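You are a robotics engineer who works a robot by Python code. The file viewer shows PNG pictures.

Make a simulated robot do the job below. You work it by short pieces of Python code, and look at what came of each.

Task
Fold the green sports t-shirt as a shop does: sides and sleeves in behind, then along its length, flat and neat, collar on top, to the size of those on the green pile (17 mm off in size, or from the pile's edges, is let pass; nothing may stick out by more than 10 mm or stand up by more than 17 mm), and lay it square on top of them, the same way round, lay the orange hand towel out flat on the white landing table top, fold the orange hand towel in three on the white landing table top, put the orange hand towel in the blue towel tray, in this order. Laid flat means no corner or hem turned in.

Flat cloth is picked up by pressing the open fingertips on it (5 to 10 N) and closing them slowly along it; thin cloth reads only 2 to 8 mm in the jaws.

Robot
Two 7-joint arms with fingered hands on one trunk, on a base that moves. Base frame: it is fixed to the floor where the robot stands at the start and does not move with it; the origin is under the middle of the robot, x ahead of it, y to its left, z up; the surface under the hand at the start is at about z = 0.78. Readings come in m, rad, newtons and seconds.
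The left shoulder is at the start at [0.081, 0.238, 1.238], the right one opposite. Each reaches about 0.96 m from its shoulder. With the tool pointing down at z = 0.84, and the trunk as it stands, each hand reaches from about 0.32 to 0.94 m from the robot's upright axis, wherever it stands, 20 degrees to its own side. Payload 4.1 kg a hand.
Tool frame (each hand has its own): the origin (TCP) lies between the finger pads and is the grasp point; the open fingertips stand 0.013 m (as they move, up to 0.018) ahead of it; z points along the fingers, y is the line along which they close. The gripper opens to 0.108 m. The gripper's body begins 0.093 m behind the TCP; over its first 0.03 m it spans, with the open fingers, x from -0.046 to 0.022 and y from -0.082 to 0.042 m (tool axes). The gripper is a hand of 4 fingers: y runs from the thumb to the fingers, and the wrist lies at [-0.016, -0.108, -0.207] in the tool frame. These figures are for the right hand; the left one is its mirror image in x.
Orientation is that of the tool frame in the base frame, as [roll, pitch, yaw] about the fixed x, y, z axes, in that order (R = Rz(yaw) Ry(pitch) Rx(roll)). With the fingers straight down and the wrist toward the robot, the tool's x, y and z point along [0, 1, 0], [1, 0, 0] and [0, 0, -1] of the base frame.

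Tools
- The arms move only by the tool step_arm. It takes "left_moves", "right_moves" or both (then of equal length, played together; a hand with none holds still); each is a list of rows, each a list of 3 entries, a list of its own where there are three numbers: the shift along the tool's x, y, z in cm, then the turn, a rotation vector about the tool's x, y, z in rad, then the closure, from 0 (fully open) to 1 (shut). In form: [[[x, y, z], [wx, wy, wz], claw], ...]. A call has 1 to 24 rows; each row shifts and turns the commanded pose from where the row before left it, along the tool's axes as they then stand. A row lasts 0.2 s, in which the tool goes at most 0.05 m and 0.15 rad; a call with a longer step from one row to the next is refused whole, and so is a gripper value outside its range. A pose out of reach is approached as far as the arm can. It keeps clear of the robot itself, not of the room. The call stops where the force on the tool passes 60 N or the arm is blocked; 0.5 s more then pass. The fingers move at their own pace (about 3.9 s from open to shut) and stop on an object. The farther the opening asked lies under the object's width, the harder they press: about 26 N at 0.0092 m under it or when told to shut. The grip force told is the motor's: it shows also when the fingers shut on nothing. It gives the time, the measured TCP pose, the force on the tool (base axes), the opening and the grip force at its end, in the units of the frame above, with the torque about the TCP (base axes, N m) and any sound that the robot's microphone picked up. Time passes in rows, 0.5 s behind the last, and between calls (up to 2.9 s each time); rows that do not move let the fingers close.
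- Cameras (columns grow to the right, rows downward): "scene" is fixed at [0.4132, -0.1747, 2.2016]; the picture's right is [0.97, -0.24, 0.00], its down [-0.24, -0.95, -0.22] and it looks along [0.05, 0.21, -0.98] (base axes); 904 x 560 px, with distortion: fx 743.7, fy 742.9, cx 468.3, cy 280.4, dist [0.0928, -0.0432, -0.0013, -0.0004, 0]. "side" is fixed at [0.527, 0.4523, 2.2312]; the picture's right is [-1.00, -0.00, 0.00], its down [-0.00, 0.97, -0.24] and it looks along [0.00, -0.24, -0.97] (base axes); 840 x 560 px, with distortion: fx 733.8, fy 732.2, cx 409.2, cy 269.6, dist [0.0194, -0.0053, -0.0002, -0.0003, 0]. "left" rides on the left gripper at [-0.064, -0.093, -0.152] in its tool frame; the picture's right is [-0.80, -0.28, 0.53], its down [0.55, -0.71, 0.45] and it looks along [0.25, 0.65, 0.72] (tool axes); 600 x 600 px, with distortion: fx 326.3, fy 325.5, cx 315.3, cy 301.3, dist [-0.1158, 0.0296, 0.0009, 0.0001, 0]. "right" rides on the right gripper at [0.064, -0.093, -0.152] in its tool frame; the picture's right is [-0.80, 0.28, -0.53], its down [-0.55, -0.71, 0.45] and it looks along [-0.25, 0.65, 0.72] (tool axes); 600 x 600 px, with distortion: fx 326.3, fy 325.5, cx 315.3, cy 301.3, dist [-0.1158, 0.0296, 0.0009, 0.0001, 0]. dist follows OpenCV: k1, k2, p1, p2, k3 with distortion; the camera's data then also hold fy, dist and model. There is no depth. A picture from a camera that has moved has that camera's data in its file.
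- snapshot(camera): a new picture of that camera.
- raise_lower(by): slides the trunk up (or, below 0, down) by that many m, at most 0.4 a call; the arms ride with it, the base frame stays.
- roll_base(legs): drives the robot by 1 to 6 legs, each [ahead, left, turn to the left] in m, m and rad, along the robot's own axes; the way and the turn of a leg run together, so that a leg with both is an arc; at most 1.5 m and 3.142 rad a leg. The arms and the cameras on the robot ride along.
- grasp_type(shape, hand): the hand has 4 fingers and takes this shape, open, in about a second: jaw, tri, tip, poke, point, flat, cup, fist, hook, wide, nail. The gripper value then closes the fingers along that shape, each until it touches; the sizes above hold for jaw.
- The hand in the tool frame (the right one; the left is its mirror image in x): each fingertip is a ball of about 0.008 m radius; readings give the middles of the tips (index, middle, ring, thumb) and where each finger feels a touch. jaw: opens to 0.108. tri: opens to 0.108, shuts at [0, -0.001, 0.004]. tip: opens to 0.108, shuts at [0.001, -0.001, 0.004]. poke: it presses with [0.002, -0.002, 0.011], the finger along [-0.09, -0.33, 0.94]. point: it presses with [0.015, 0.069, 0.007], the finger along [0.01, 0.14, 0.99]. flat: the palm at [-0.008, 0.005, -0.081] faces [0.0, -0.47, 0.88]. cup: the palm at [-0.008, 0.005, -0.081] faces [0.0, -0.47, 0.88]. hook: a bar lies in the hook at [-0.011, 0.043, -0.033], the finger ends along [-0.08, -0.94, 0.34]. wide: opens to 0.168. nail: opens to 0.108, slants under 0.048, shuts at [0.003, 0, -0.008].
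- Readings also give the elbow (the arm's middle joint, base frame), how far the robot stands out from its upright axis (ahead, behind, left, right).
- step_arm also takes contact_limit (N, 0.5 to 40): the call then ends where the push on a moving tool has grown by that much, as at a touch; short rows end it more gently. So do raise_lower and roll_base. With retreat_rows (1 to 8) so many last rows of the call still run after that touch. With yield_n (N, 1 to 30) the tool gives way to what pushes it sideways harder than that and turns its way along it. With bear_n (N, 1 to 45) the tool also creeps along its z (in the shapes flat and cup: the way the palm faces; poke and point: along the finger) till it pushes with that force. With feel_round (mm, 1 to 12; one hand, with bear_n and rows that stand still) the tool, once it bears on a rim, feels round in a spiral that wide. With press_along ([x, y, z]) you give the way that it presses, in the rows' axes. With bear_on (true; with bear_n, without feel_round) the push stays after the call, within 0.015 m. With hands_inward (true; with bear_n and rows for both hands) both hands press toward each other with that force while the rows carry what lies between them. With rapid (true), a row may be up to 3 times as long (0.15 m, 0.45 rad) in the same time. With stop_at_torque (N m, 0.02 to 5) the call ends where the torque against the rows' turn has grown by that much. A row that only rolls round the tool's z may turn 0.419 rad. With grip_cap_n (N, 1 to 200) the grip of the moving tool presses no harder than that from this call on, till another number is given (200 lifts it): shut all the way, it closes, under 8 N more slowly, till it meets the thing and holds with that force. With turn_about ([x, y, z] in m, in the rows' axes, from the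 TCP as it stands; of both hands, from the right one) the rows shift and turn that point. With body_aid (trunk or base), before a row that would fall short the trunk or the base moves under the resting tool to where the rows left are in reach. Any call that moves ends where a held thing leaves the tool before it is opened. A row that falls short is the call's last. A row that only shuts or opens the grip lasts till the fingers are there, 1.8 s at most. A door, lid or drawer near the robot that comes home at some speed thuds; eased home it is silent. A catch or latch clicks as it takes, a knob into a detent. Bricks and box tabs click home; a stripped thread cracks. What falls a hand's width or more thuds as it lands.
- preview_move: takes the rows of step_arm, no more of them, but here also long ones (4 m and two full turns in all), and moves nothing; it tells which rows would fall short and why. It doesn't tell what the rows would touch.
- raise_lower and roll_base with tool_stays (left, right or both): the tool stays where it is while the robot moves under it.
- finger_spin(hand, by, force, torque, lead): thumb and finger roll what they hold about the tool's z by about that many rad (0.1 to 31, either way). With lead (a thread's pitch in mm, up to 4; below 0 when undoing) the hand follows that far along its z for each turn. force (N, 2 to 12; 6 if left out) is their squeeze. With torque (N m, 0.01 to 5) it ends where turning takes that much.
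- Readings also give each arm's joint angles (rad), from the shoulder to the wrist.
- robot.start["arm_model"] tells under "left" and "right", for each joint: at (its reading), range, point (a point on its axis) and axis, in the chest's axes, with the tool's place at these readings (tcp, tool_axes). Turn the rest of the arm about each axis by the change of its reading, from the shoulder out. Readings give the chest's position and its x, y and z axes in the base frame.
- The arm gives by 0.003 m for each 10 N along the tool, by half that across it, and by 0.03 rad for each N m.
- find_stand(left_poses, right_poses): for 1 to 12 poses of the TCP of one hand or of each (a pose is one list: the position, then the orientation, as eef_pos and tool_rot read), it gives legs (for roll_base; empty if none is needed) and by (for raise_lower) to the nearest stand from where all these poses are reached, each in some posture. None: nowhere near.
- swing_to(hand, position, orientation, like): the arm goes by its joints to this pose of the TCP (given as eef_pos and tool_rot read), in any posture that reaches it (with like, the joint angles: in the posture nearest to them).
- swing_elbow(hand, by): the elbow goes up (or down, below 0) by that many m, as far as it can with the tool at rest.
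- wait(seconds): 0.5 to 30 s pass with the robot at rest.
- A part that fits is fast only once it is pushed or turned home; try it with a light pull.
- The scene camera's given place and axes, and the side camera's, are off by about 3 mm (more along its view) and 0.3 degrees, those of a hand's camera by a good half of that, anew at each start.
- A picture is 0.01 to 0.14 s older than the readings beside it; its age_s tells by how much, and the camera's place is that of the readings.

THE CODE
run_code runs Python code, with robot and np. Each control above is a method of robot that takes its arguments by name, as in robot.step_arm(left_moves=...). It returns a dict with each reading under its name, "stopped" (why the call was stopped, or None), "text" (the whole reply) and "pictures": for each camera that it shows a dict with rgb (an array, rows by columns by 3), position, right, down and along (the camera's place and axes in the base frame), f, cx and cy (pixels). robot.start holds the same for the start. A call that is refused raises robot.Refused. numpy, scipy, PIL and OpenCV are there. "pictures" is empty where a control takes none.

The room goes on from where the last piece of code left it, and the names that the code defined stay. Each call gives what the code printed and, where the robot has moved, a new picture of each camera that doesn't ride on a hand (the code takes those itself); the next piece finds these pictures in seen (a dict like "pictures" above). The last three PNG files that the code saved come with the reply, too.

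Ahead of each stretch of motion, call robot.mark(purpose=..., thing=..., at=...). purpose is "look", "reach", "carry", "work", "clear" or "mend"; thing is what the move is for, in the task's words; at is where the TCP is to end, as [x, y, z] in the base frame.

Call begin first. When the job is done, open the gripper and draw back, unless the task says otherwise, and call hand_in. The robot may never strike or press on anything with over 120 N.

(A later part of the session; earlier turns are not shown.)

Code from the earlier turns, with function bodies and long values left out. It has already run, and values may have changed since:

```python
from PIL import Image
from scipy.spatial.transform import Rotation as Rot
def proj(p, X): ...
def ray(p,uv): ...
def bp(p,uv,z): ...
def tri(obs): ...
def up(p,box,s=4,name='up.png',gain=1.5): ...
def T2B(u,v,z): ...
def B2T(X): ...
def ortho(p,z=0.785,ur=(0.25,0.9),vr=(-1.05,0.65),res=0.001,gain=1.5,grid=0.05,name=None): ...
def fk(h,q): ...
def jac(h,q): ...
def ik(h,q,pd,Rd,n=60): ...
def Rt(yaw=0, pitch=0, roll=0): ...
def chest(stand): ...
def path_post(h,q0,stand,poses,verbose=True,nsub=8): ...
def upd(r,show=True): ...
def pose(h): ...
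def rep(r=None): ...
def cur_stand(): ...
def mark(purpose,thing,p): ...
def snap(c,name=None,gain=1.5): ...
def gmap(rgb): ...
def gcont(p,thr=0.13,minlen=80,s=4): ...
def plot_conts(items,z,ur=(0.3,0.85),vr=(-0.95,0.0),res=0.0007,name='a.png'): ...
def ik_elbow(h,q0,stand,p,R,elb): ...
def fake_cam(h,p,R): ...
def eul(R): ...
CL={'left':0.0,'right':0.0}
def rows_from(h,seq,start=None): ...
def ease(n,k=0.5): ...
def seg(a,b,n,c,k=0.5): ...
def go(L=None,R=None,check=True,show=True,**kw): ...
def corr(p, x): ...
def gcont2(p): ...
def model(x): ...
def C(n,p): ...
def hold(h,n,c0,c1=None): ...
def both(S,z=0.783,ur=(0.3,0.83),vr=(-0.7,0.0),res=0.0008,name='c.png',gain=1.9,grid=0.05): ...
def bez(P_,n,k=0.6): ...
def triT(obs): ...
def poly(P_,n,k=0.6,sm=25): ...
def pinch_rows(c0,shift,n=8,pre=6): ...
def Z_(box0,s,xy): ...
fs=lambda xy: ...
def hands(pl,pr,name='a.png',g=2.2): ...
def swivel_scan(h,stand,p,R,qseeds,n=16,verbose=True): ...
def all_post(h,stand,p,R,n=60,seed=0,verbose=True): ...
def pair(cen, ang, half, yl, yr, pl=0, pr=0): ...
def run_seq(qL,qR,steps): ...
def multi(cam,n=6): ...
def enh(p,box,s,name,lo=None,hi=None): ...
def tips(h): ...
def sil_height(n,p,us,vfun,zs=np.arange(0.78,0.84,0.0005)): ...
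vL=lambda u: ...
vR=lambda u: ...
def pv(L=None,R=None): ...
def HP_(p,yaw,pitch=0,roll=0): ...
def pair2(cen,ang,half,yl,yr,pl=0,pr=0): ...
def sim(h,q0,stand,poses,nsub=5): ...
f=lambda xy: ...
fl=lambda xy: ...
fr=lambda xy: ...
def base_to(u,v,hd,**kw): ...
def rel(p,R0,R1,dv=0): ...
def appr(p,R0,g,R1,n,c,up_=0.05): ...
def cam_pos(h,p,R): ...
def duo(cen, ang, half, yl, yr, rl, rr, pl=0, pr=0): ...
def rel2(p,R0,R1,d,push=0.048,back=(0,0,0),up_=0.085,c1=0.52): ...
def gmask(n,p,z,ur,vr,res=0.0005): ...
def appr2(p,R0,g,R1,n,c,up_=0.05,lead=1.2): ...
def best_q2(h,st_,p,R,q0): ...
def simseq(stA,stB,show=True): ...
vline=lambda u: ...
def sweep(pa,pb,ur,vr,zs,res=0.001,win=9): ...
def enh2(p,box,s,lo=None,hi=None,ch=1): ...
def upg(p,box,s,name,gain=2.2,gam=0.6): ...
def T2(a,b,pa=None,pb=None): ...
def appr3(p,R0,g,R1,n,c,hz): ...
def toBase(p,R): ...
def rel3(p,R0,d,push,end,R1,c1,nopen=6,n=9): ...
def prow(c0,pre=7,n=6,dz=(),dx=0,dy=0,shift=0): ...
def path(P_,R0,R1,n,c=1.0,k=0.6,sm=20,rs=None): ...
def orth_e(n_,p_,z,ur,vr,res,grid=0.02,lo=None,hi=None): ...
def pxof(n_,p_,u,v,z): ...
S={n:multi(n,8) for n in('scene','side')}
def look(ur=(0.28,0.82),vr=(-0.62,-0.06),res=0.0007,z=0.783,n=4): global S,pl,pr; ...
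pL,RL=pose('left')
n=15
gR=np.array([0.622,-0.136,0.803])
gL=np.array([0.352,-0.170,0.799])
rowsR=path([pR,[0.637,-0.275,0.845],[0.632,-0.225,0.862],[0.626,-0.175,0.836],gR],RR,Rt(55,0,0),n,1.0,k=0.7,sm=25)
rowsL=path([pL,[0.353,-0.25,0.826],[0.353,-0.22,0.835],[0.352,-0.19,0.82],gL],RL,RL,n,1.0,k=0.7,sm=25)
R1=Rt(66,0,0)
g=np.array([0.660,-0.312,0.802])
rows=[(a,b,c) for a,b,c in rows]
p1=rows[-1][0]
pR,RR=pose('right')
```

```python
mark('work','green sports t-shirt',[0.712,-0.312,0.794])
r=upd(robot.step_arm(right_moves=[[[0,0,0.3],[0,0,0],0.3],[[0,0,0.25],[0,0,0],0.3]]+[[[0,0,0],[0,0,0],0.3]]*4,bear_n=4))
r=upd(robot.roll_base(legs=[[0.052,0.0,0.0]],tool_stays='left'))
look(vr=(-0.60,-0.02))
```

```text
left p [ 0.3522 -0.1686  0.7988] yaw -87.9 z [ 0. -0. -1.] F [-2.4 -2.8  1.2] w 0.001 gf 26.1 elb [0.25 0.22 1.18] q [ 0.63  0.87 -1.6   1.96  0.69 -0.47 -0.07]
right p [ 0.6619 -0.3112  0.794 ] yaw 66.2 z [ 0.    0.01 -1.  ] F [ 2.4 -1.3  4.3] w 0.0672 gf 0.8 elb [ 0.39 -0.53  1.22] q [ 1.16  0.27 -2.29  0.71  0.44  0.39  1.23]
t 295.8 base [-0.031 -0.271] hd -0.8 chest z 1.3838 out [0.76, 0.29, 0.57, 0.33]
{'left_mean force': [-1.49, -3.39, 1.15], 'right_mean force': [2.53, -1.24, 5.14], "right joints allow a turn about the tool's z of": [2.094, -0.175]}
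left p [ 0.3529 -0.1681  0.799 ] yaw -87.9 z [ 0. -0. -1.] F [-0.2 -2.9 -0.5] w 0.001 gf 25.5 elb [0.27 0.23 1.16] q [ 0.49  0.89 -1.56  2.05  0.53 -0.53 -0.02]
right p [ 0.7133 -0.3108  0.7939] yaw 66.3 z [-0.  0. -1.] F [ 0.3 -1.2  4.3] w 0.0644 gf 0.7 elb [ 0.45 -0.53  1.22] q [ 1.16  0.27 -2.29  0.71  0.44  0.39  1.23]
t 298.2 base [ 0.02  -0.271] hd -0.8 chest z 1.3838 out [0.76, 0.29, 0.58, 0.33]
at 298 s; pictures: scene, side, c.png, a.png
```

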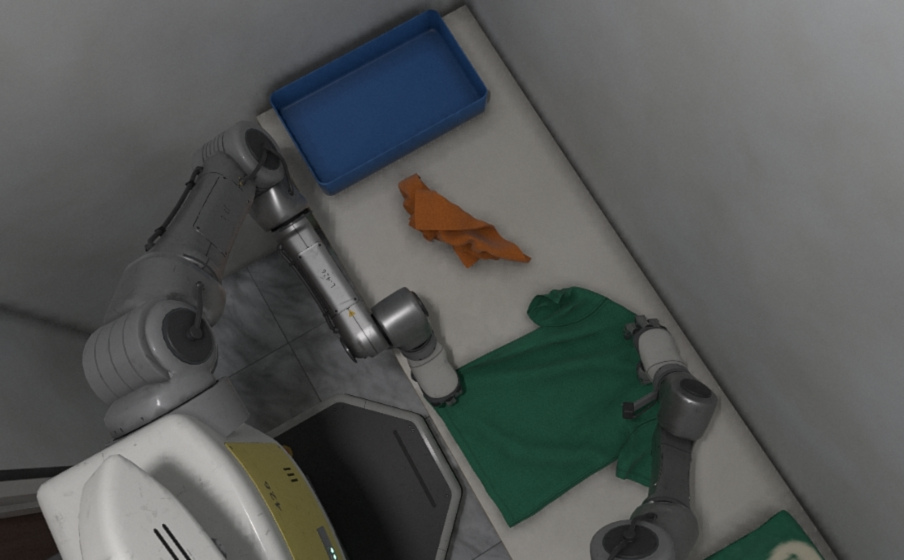

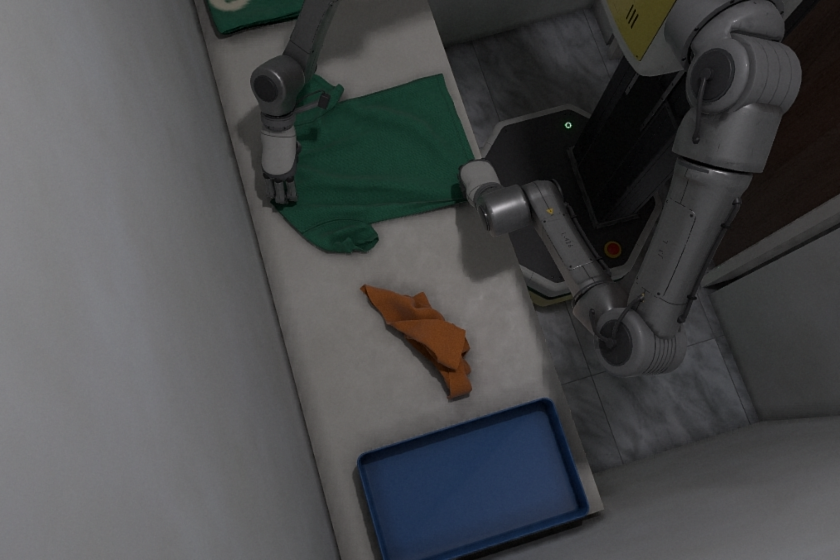

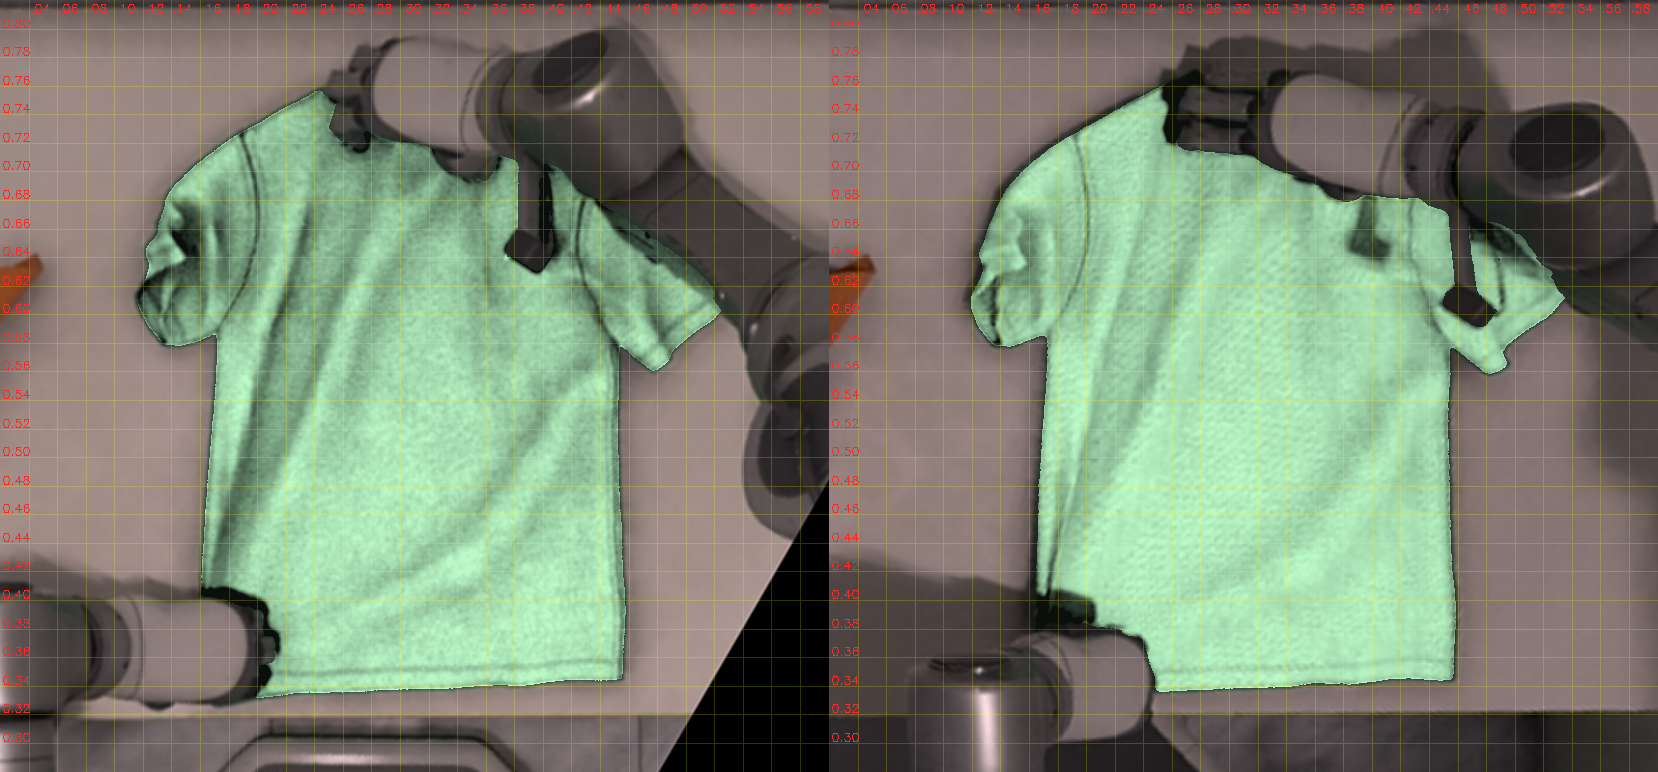

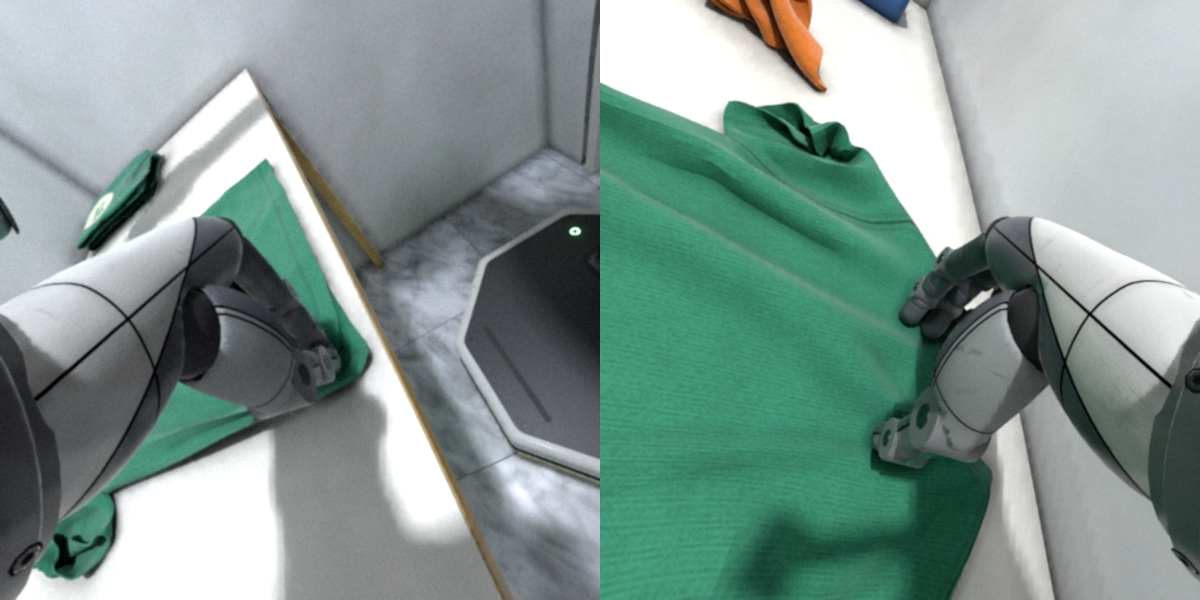

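```python
pr=multi('right',10); pl=multi('left',10)
a=upg(pr,(110,80,300,200),6,None,gain=2.4,gam=0.6); b=upg(pl,(0,470,190,590),6,None,gain=2.4,gam=0.6)
Image.fromarray(np.vstack([a,b])).save('a.png')
S={n_:multi(n_,10) for n_ in('scene','side')}
Image.fromarray(np.hstack([orth_e(n_,S[n_],0.790,(0.55,0.75),(-0.24,-0.06),0.00025,grid=0.01) for n_ in('scene','side')])).save('b.png')
```

```text
at 298 s; pictures: a.png, b.png
```

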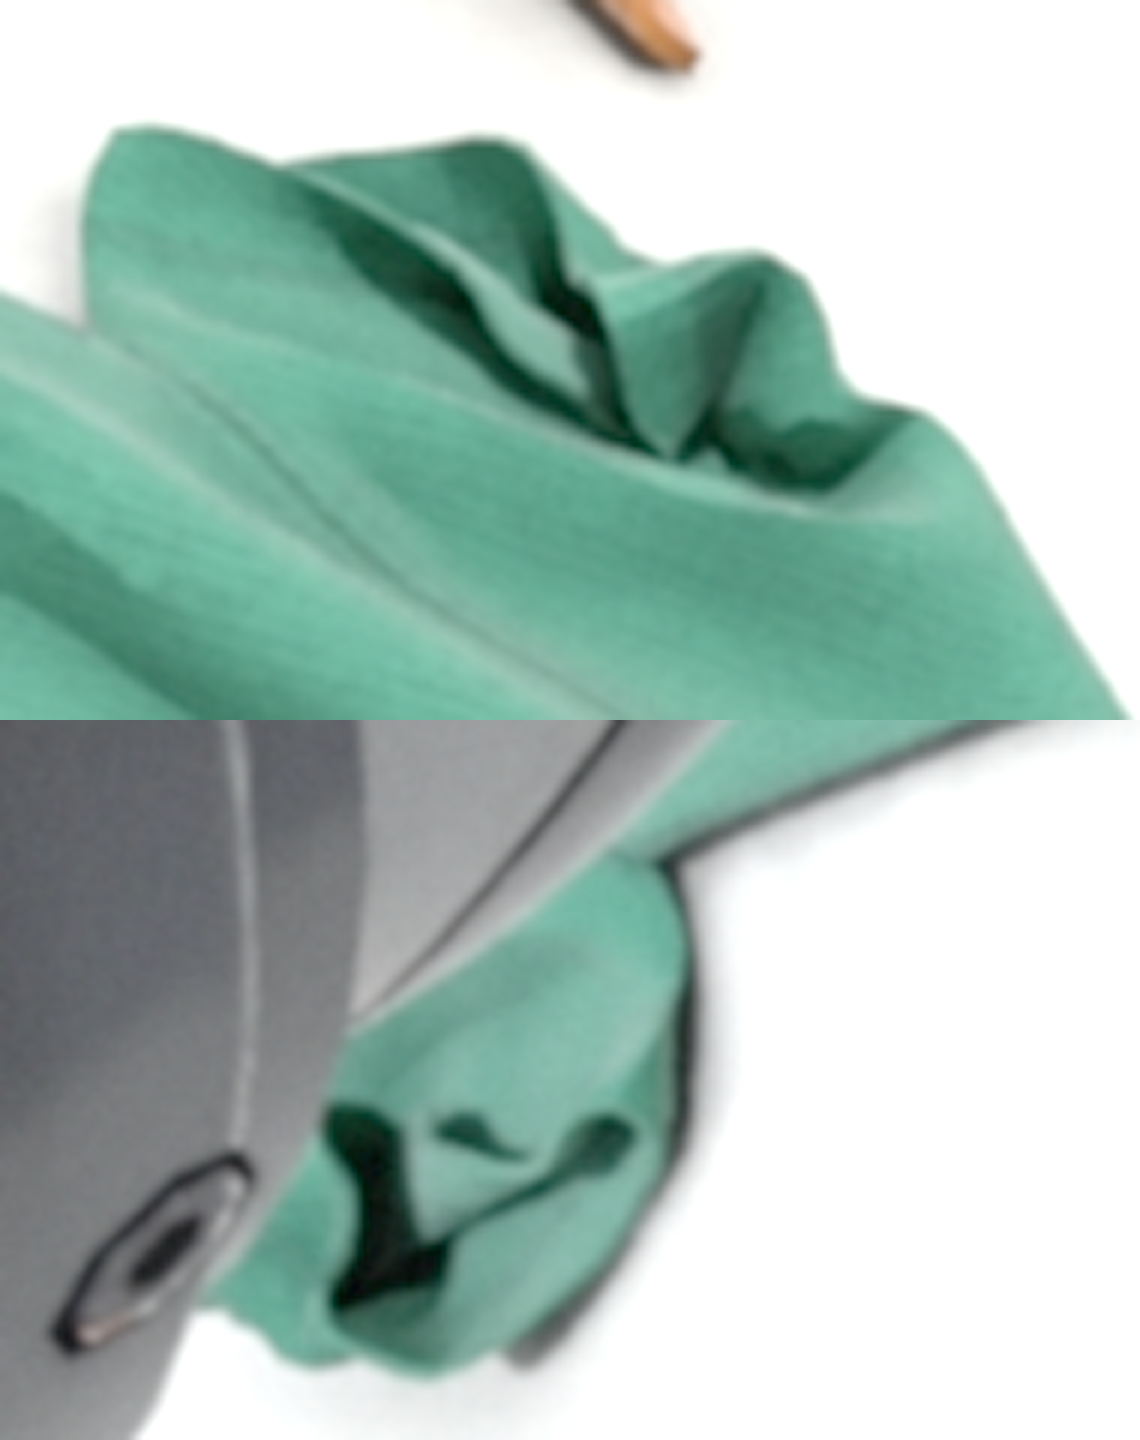

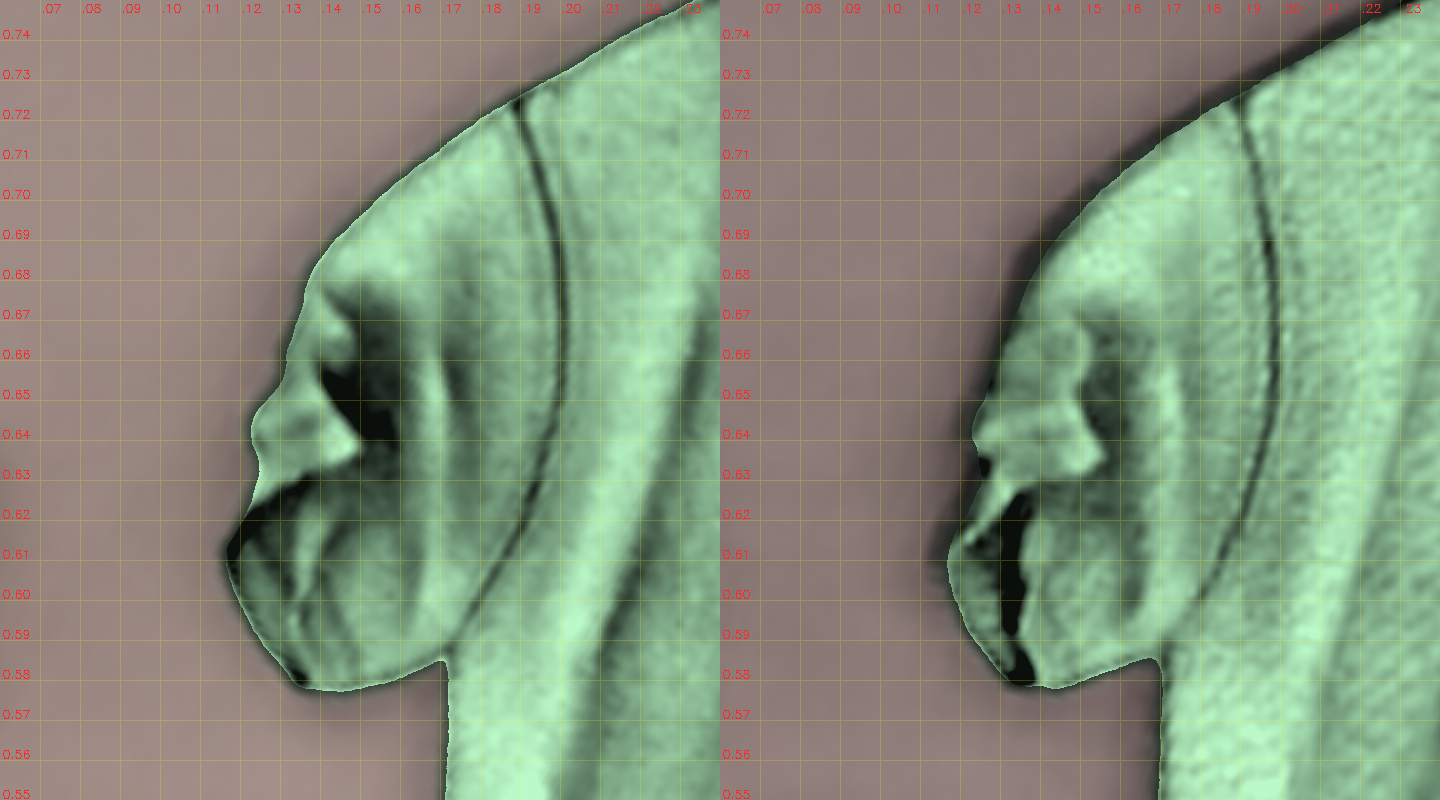

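```python
pR,RR=pose('right')
for yw in(75,85,95,105):
    for rl in(0,10):
        R1=Rt(yw,0,rl)
        seq=[(pR+[0,0,0.03],RR),(np.array([0.645,-0.2,0.83]),R1),(np.array([0.645,-0.195,0.795]),R1),(np.array([0.635,-0.145,0.795]),R1),(np.array([0.625,-0.095,0.795]),R1)]
        print(yw,rl,np.round(R1[:,2],2),pv(R=seq)[:260])
```

```text
75 0 [ 0.  0. -1.] every row is in reach
75 10 [-0.17  0.04 -0.98] right hand would fall short: row 5 (row 5: joint 3 at its end (1 is at the shoulder); short by 0.044 m and 0.0 rad; the last pose is in reach with the trunk moved by -0.15 m; with body_aid the robot looks for a place from which the rows are in reach)
85 0 [ 0.  0. -1.] every row is in reach
85 10 [-0.17  0.02 -0.98] right hand would fall short: row 3, 4, 5 (row 3: joint 3 at its end (1 is at the shoulder); short by 0.015 m and 0.0 rad; the last pose is in reach with the trunk moved by -0.05 m; with body_aid the robot looks for a place from which the rows are in reach)
95 0 [ 0.  0. -1.] right hand would fall short: row 4, 5 (row 4: joint 3 at its end (1 is at the shoulder); short by 0.009 m and 0.0 rad; the last pose is in reach with the trunk moved by -0.15 m; with body_aid the robot looks for a place from which the rows are in reach)
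95 10 [-0.17 -0.02 -0.98] right hand would fall short: row 2, 3, 4, 5 (row 2: joint 3 at its end (1 is at the shoulder); short by 0.018 m and 0.07 rad; the last pose is in reach with the trunk moved by -0.1 m; with body_aid the robot looks for a place from which the rows are in reach)
105 0 [ 0.  0. -1.] right hand would fall short: row 3, 4, 5 (row 3: joint 3 at its end (1 is at the shoulder); short by 0.02 m and 0.0 rad; the last pose is in reach with the trunk moved by -0.05 m; with body_aid the robot looks for a place from which the rows are in reach)
105 10 [-0.17 -0.04 -0.98] right hand would fall short: row 2, 3, 4, 5 (row 2: joint 3 at its end (1 is at the shoulder); short by 0.043 m and 0.244 rad; the last pose is in reach with the trunk moved by -0.15 m; with body_aid the robot looks for a place from which the rows are in reach
at 298 s; pictures: scene, side
```

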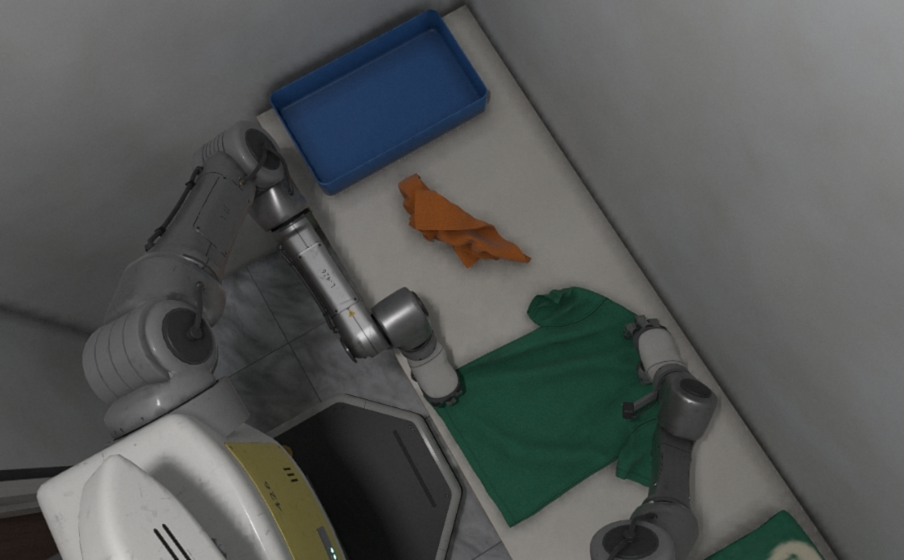

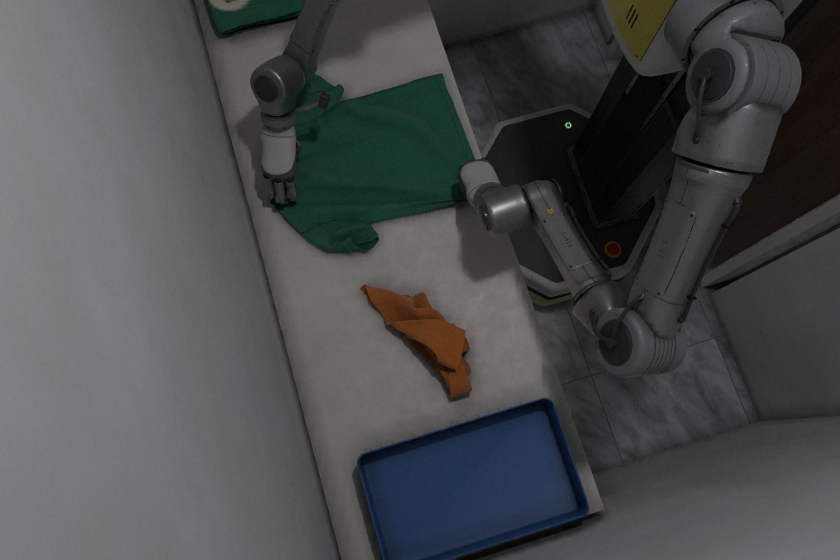

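```python
pR,RR=pose('right')
R1=Rt(86,3,0); g=np.array([0.632,-0.190,0.800]); n=14
pts=bez([pR,pR+[0,0,0.05],[0.66,-0.23,0.86],g+[0,0,0.05],g],n,0.6)
rv=Rot.from_matrix(RR.T@R1).as_rotvec()
rows=[(q,RR@Rot.from_rotvec(rv*s).as_matrix(),min(0.9,0.3+0.056*max(0,i-1))) for i,(q,s) in enumerate(zip(pts,np.minimum(1,ease(n,0.6)*1.2)))]
mark('reach','green sports t-shirt',g)
r=go(R=rows,show=False)
n=15; c0=0.9; c1=0.10
rows=[[[0,0,0.25],[0,0,0],c0],[[0,0,0.2],[0,0,0],c0]]+[[[0,0,0],[0,0,0],c0]]*3+[[[0,(c0-c1)*10.8/2/n,0.0],[0,0,0],c0+(c1-c0)*(i+1)/n] for i in range(n)]+[[[0,0,0],[0,0,0],c1]]
mark('mend','green sports t-shirt',[0.635,-0.147,0.796])
r=upd(robot.step_arm(right_moves=rows,bear_n=3.5)); CL['right']=c1
print(tips('right'))
look(vr=(-0.60,-0.02))
```

```text
STOPPED: stopped in row 2 (right hand): the held thing left the tool; the commanded pose is now the measured one
left p [ 0.353  -0.1681  0.7989] yaw -87.8 z [ 0. -0. -1.] F [-0.7 -2.5 -0.4] w 0.001 gf 25.5 elb [0.26 0.23 1.16] q [ 0.49  0.89 -1.56  2.05  0.53 -0.53 -0.02]
right p [ 0.632  -0.1903  0.7991] yaw 86.0 z [ 0.    0.05 -1.  ] F [ 0.1 -0.  -1.4] w 0.0095 gf 0.1 elb [ 0.45 -0.49  1.23] q [ 1.2   0.17 -2.25  0.84  0.31  0.4   1.12]
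t 302.4 base [ 0.02  -0.271] hd -0.8 chest z 1.3837 out [0.67, 0.29, 0.58, 0.31]
{"right joints allow a turn about the tool's z of": [2.443, -0.175], 'stopped in row 2 (right hand)': 'the held thing left the tool; the commanded pose is now the measured one'}
[[ 0.62352894 -0.17642196  0.79486369]
 [ 0.64266349 -0.17802718  0.79605204]
 [ 0.66099114 -0.17827546  0.79930863]
 [ 0.63089053 -0.20434233  0.79488131]]
at 302 s; pictures: scene, side, c.png, a.png
```

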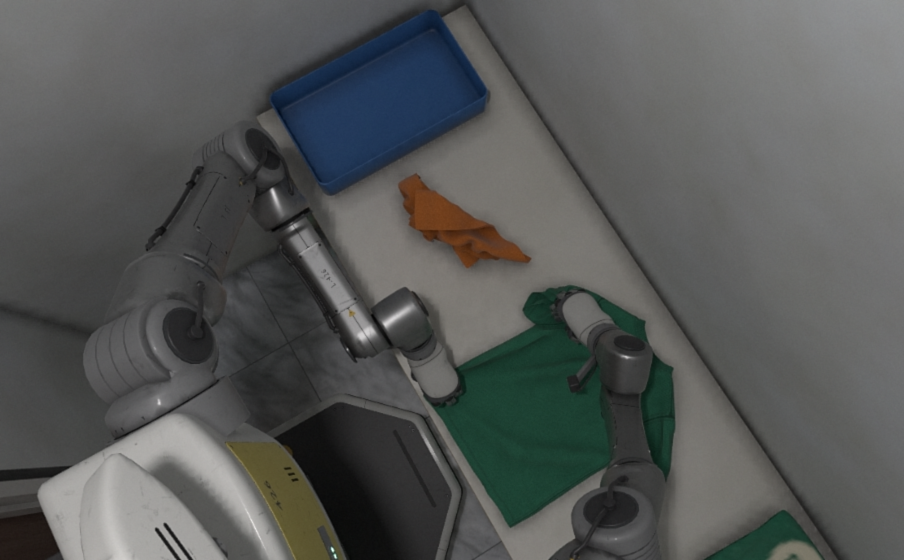

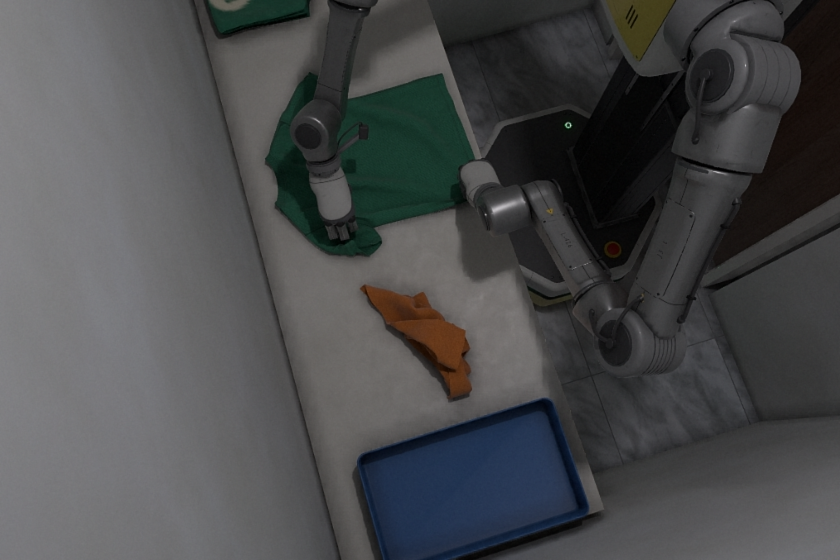

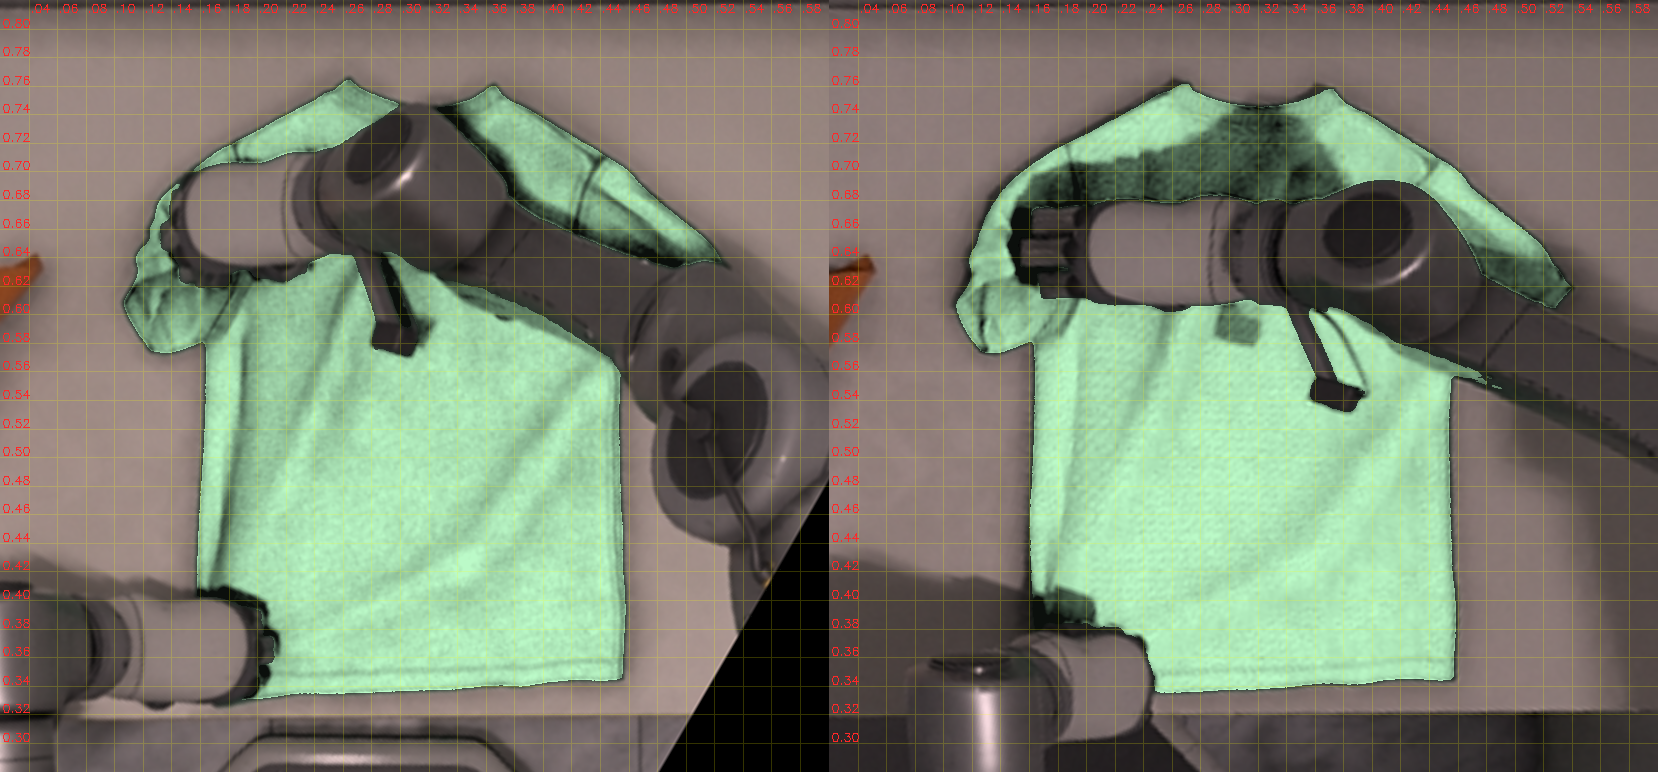

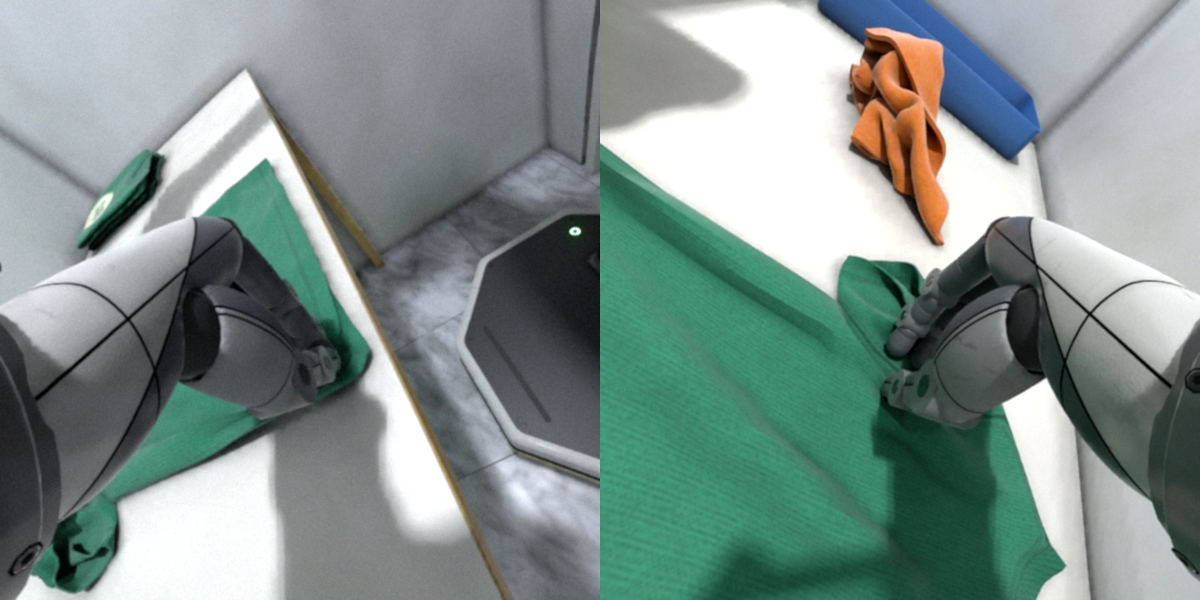

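```python
n=15; c0=0.9; c1=0.08
rows=[[[0,0.6,0.1],[0,0,0],c0],[[0,0.4,0.3],[0,0,0],c0]]+[[[0,0,0],[0,0,0],c0]]*3+[[[0,(c0-c1)*10.8/2/n,0.0],[0,0,0],c0+(c1-c0)*(i+1)/n] for i in range(n)]+[[[0,0,0],[0,0,0],c1]]
mark('mend','green sports t-shirt',[0.636,-0.136,0.796])
r=upd(robot.step_arm(right_moves=rows,bear_n=3.5)); CL['right']=c1
print(tips('right'))
look(vr=(-0.60,-0.02))
```

```text
left p [ 0.3529 -0.1679  0.799 ] yaw -87.8 z [ 0. -0. -1.] F [ 0.4 -2.4  0.6] w 0.001 gf 26.2 elb [0.27 0.23 1.16] q [ 0.49  0.89 -1.56  2.05  0.53 -0.54 -0.02]
right p [ 0.6367 -0.1343  0.7946] yaw 85.9 z [ 0.    0.05 -1.  ] F [-1.  -0.9  3. ] w 0.1001 gf 0.0 elb [ 0.43 -0.42  1.2 ] q [ 1.17 -0.03 -2.39  0.55  0.38  0.52  1.24]
t 307.1 base [ 0.02  -0.271] hd -0.8 chest z 1.3838 out [0.67, 0.29, 0.58, 0.32]
{"right joints allow a turn about the tool's z of": [2.094, 0.0]}
[[ 0.63170532 -0.07593599  0.79263456]
 [ 0.65022859 -0.07767469  0.79301592]
 [ 0.66874341 -0.07812492  0.79595848]
 [ 0.63907748 -0.19196582  0.7902811 ]]
at 307 s; pictures: scene, side, c.png, a.png
```

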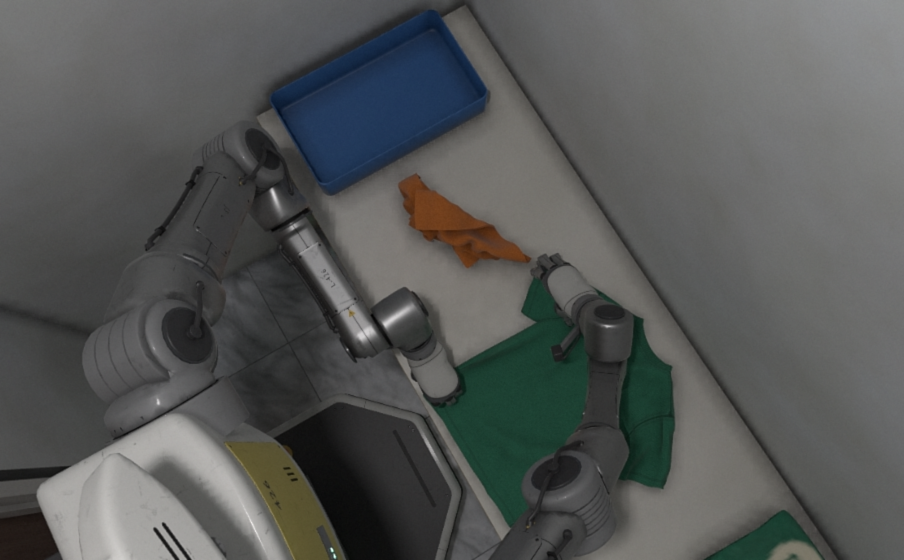

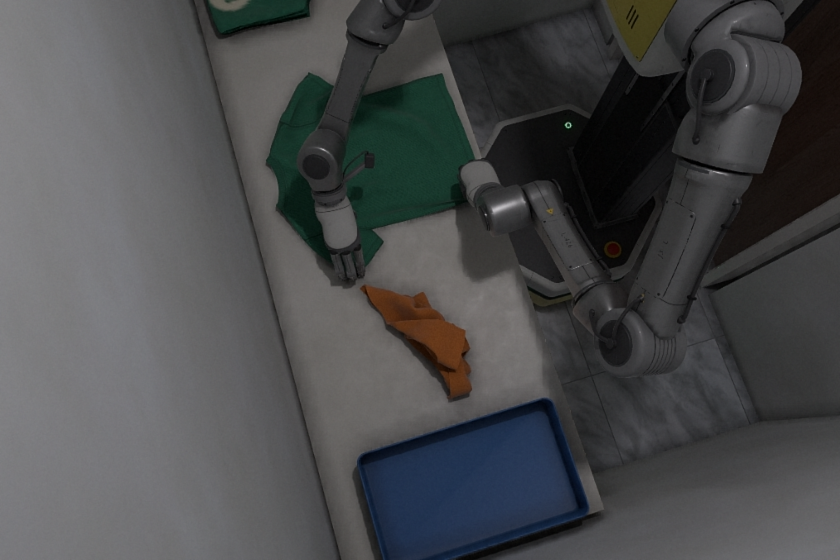

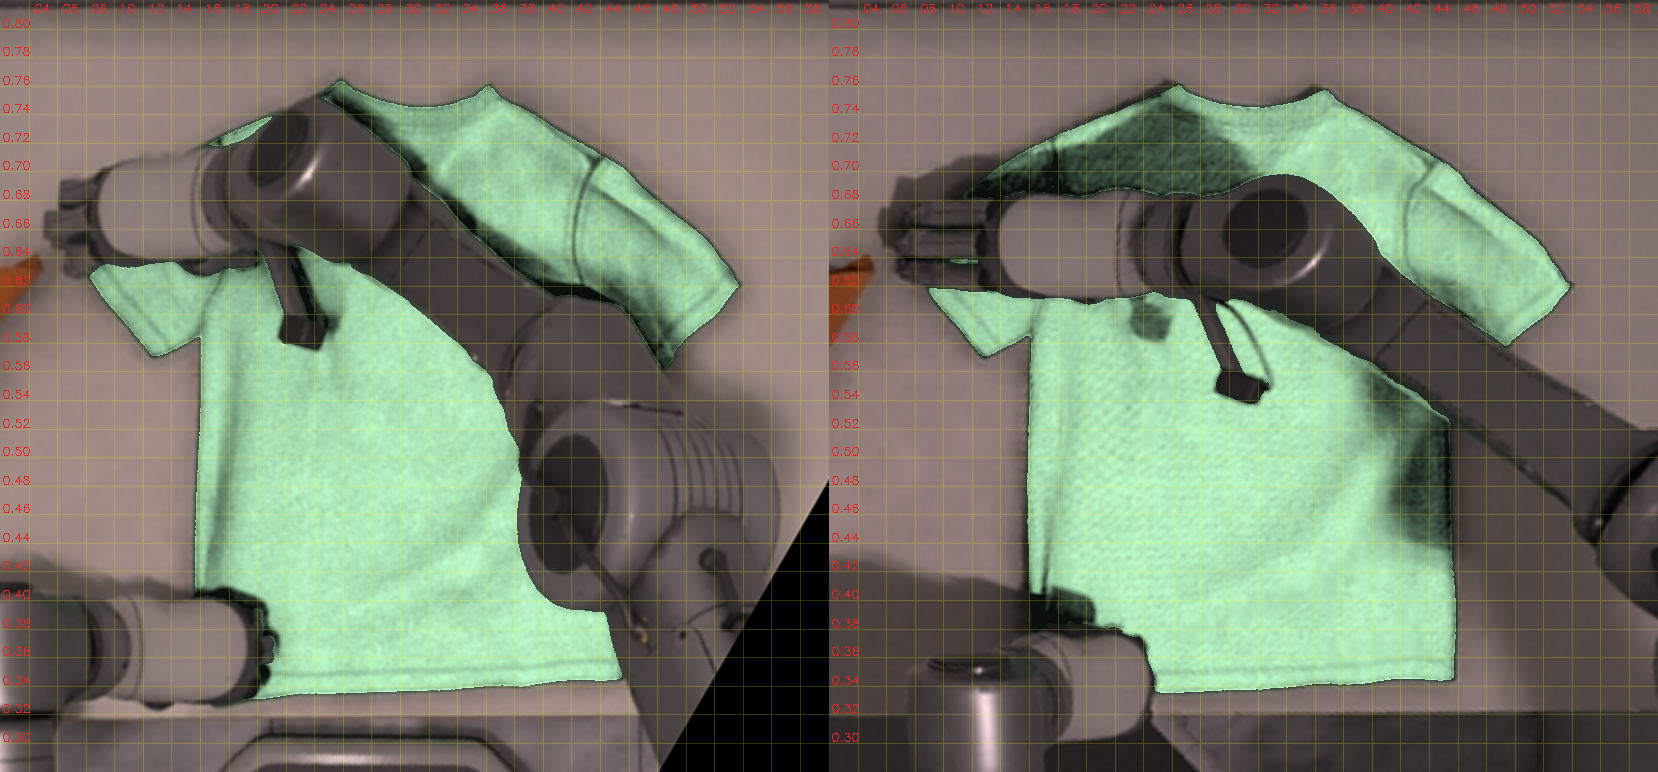

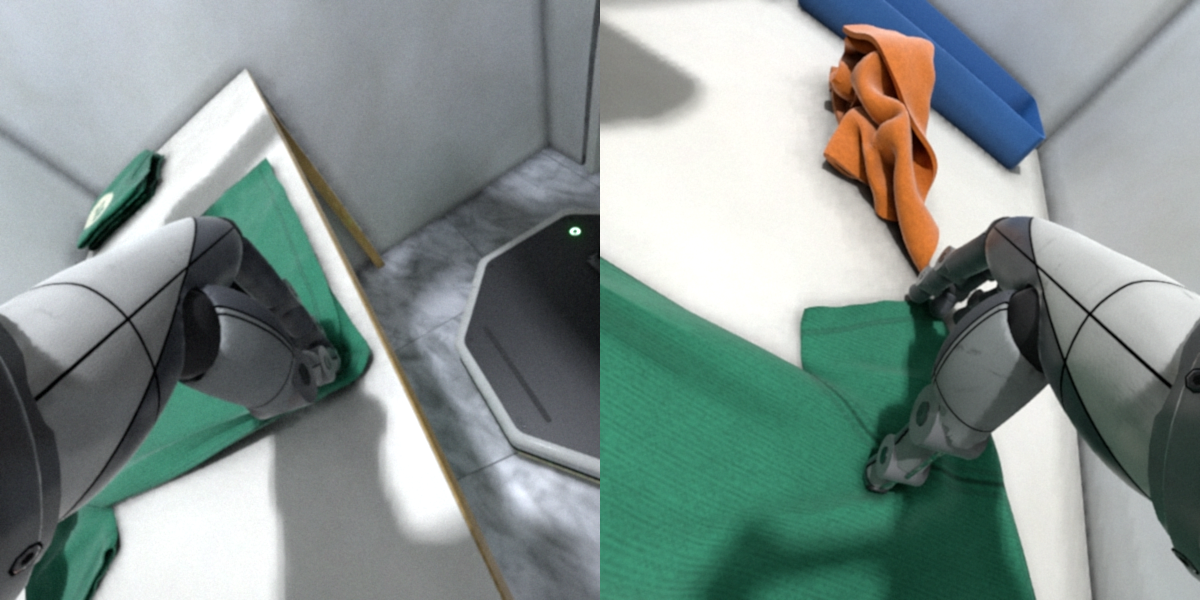

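```python
pR,RR=pose('right')
R1=Rt(78,0,0); g=np.array([0.637,-0.101,0.801]); n=13
pts=bez([pR,pR+[0,0.002,0.022],g+[0,0,0.022],g],n,0.3)
rv=Rot.from_matrix(RR.T@R1).as_rotvec()
rows=[(q,RR@Rot.from_rotvec(rv*min(1,(i+1)/8)).as_matrix(),min(0.74,0.08+0.057*i)) for i,q in enumerate(pts)]
mark('reach','green sports t-shirt',g)
r=go(R=rows)
print(tips('right'))
pr=multi('right',6); S={n_:multi(n_,6) for n_ in('scene','side')}
upg(pr,(170,260,380,450),5,'a.png',gain=2.4,gam=0.6)
Image.fromarray(np.hstack([orth_e(n_,p_,0.784,(0.55,0.73),(-0.19,-0.03),0.0003,grid=0.01) for n_,p_ in(('right',pr),('scene',S['scene']),('side',S['side']))])).save('b.png')
```

```text
left p [ 0.353  -0.168   0.7988] yaw -87.8 z [ 0. -0. -1.] F [ 0.5 -2.5  0.2] w 0.001 gf 25.8 elb [0.26 0.23 1.16] q [ 0.49  0.89 -1.56  2.05  0.53 -0.54 -0.02]
right p [ 0.6371 -0.1009  0.8   ] yaw 78.1 z [ 0.  0. -1.] F [ 0.4 -0.5  0. ] w 0.0304 gf 0.0 elb [ 0.42 -0.4   1.2 ] q [ 1.17 -0.09 -2.34  0.49  0.18  0.42  1.53]
t 310.3 base [ 0.02  -0.271] hd -0.8 chest z 1.3838 out [0.67, 0.29, 0.58, 0.32]
{"right joints allow a turn about the tool's z of": [1.396, 0.0]}
[[ 0.63247754 -0.07939364  0.79591403]
 [ 0.65110764 -0.08312454  0.79645234]
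 [ 0.66887621 -0.08606531  0.8000896 ]
 [ 0.63309179 -0.12245135  0.79686613]]
at 310 s; pictures: scene, side, a.png, b.png
```

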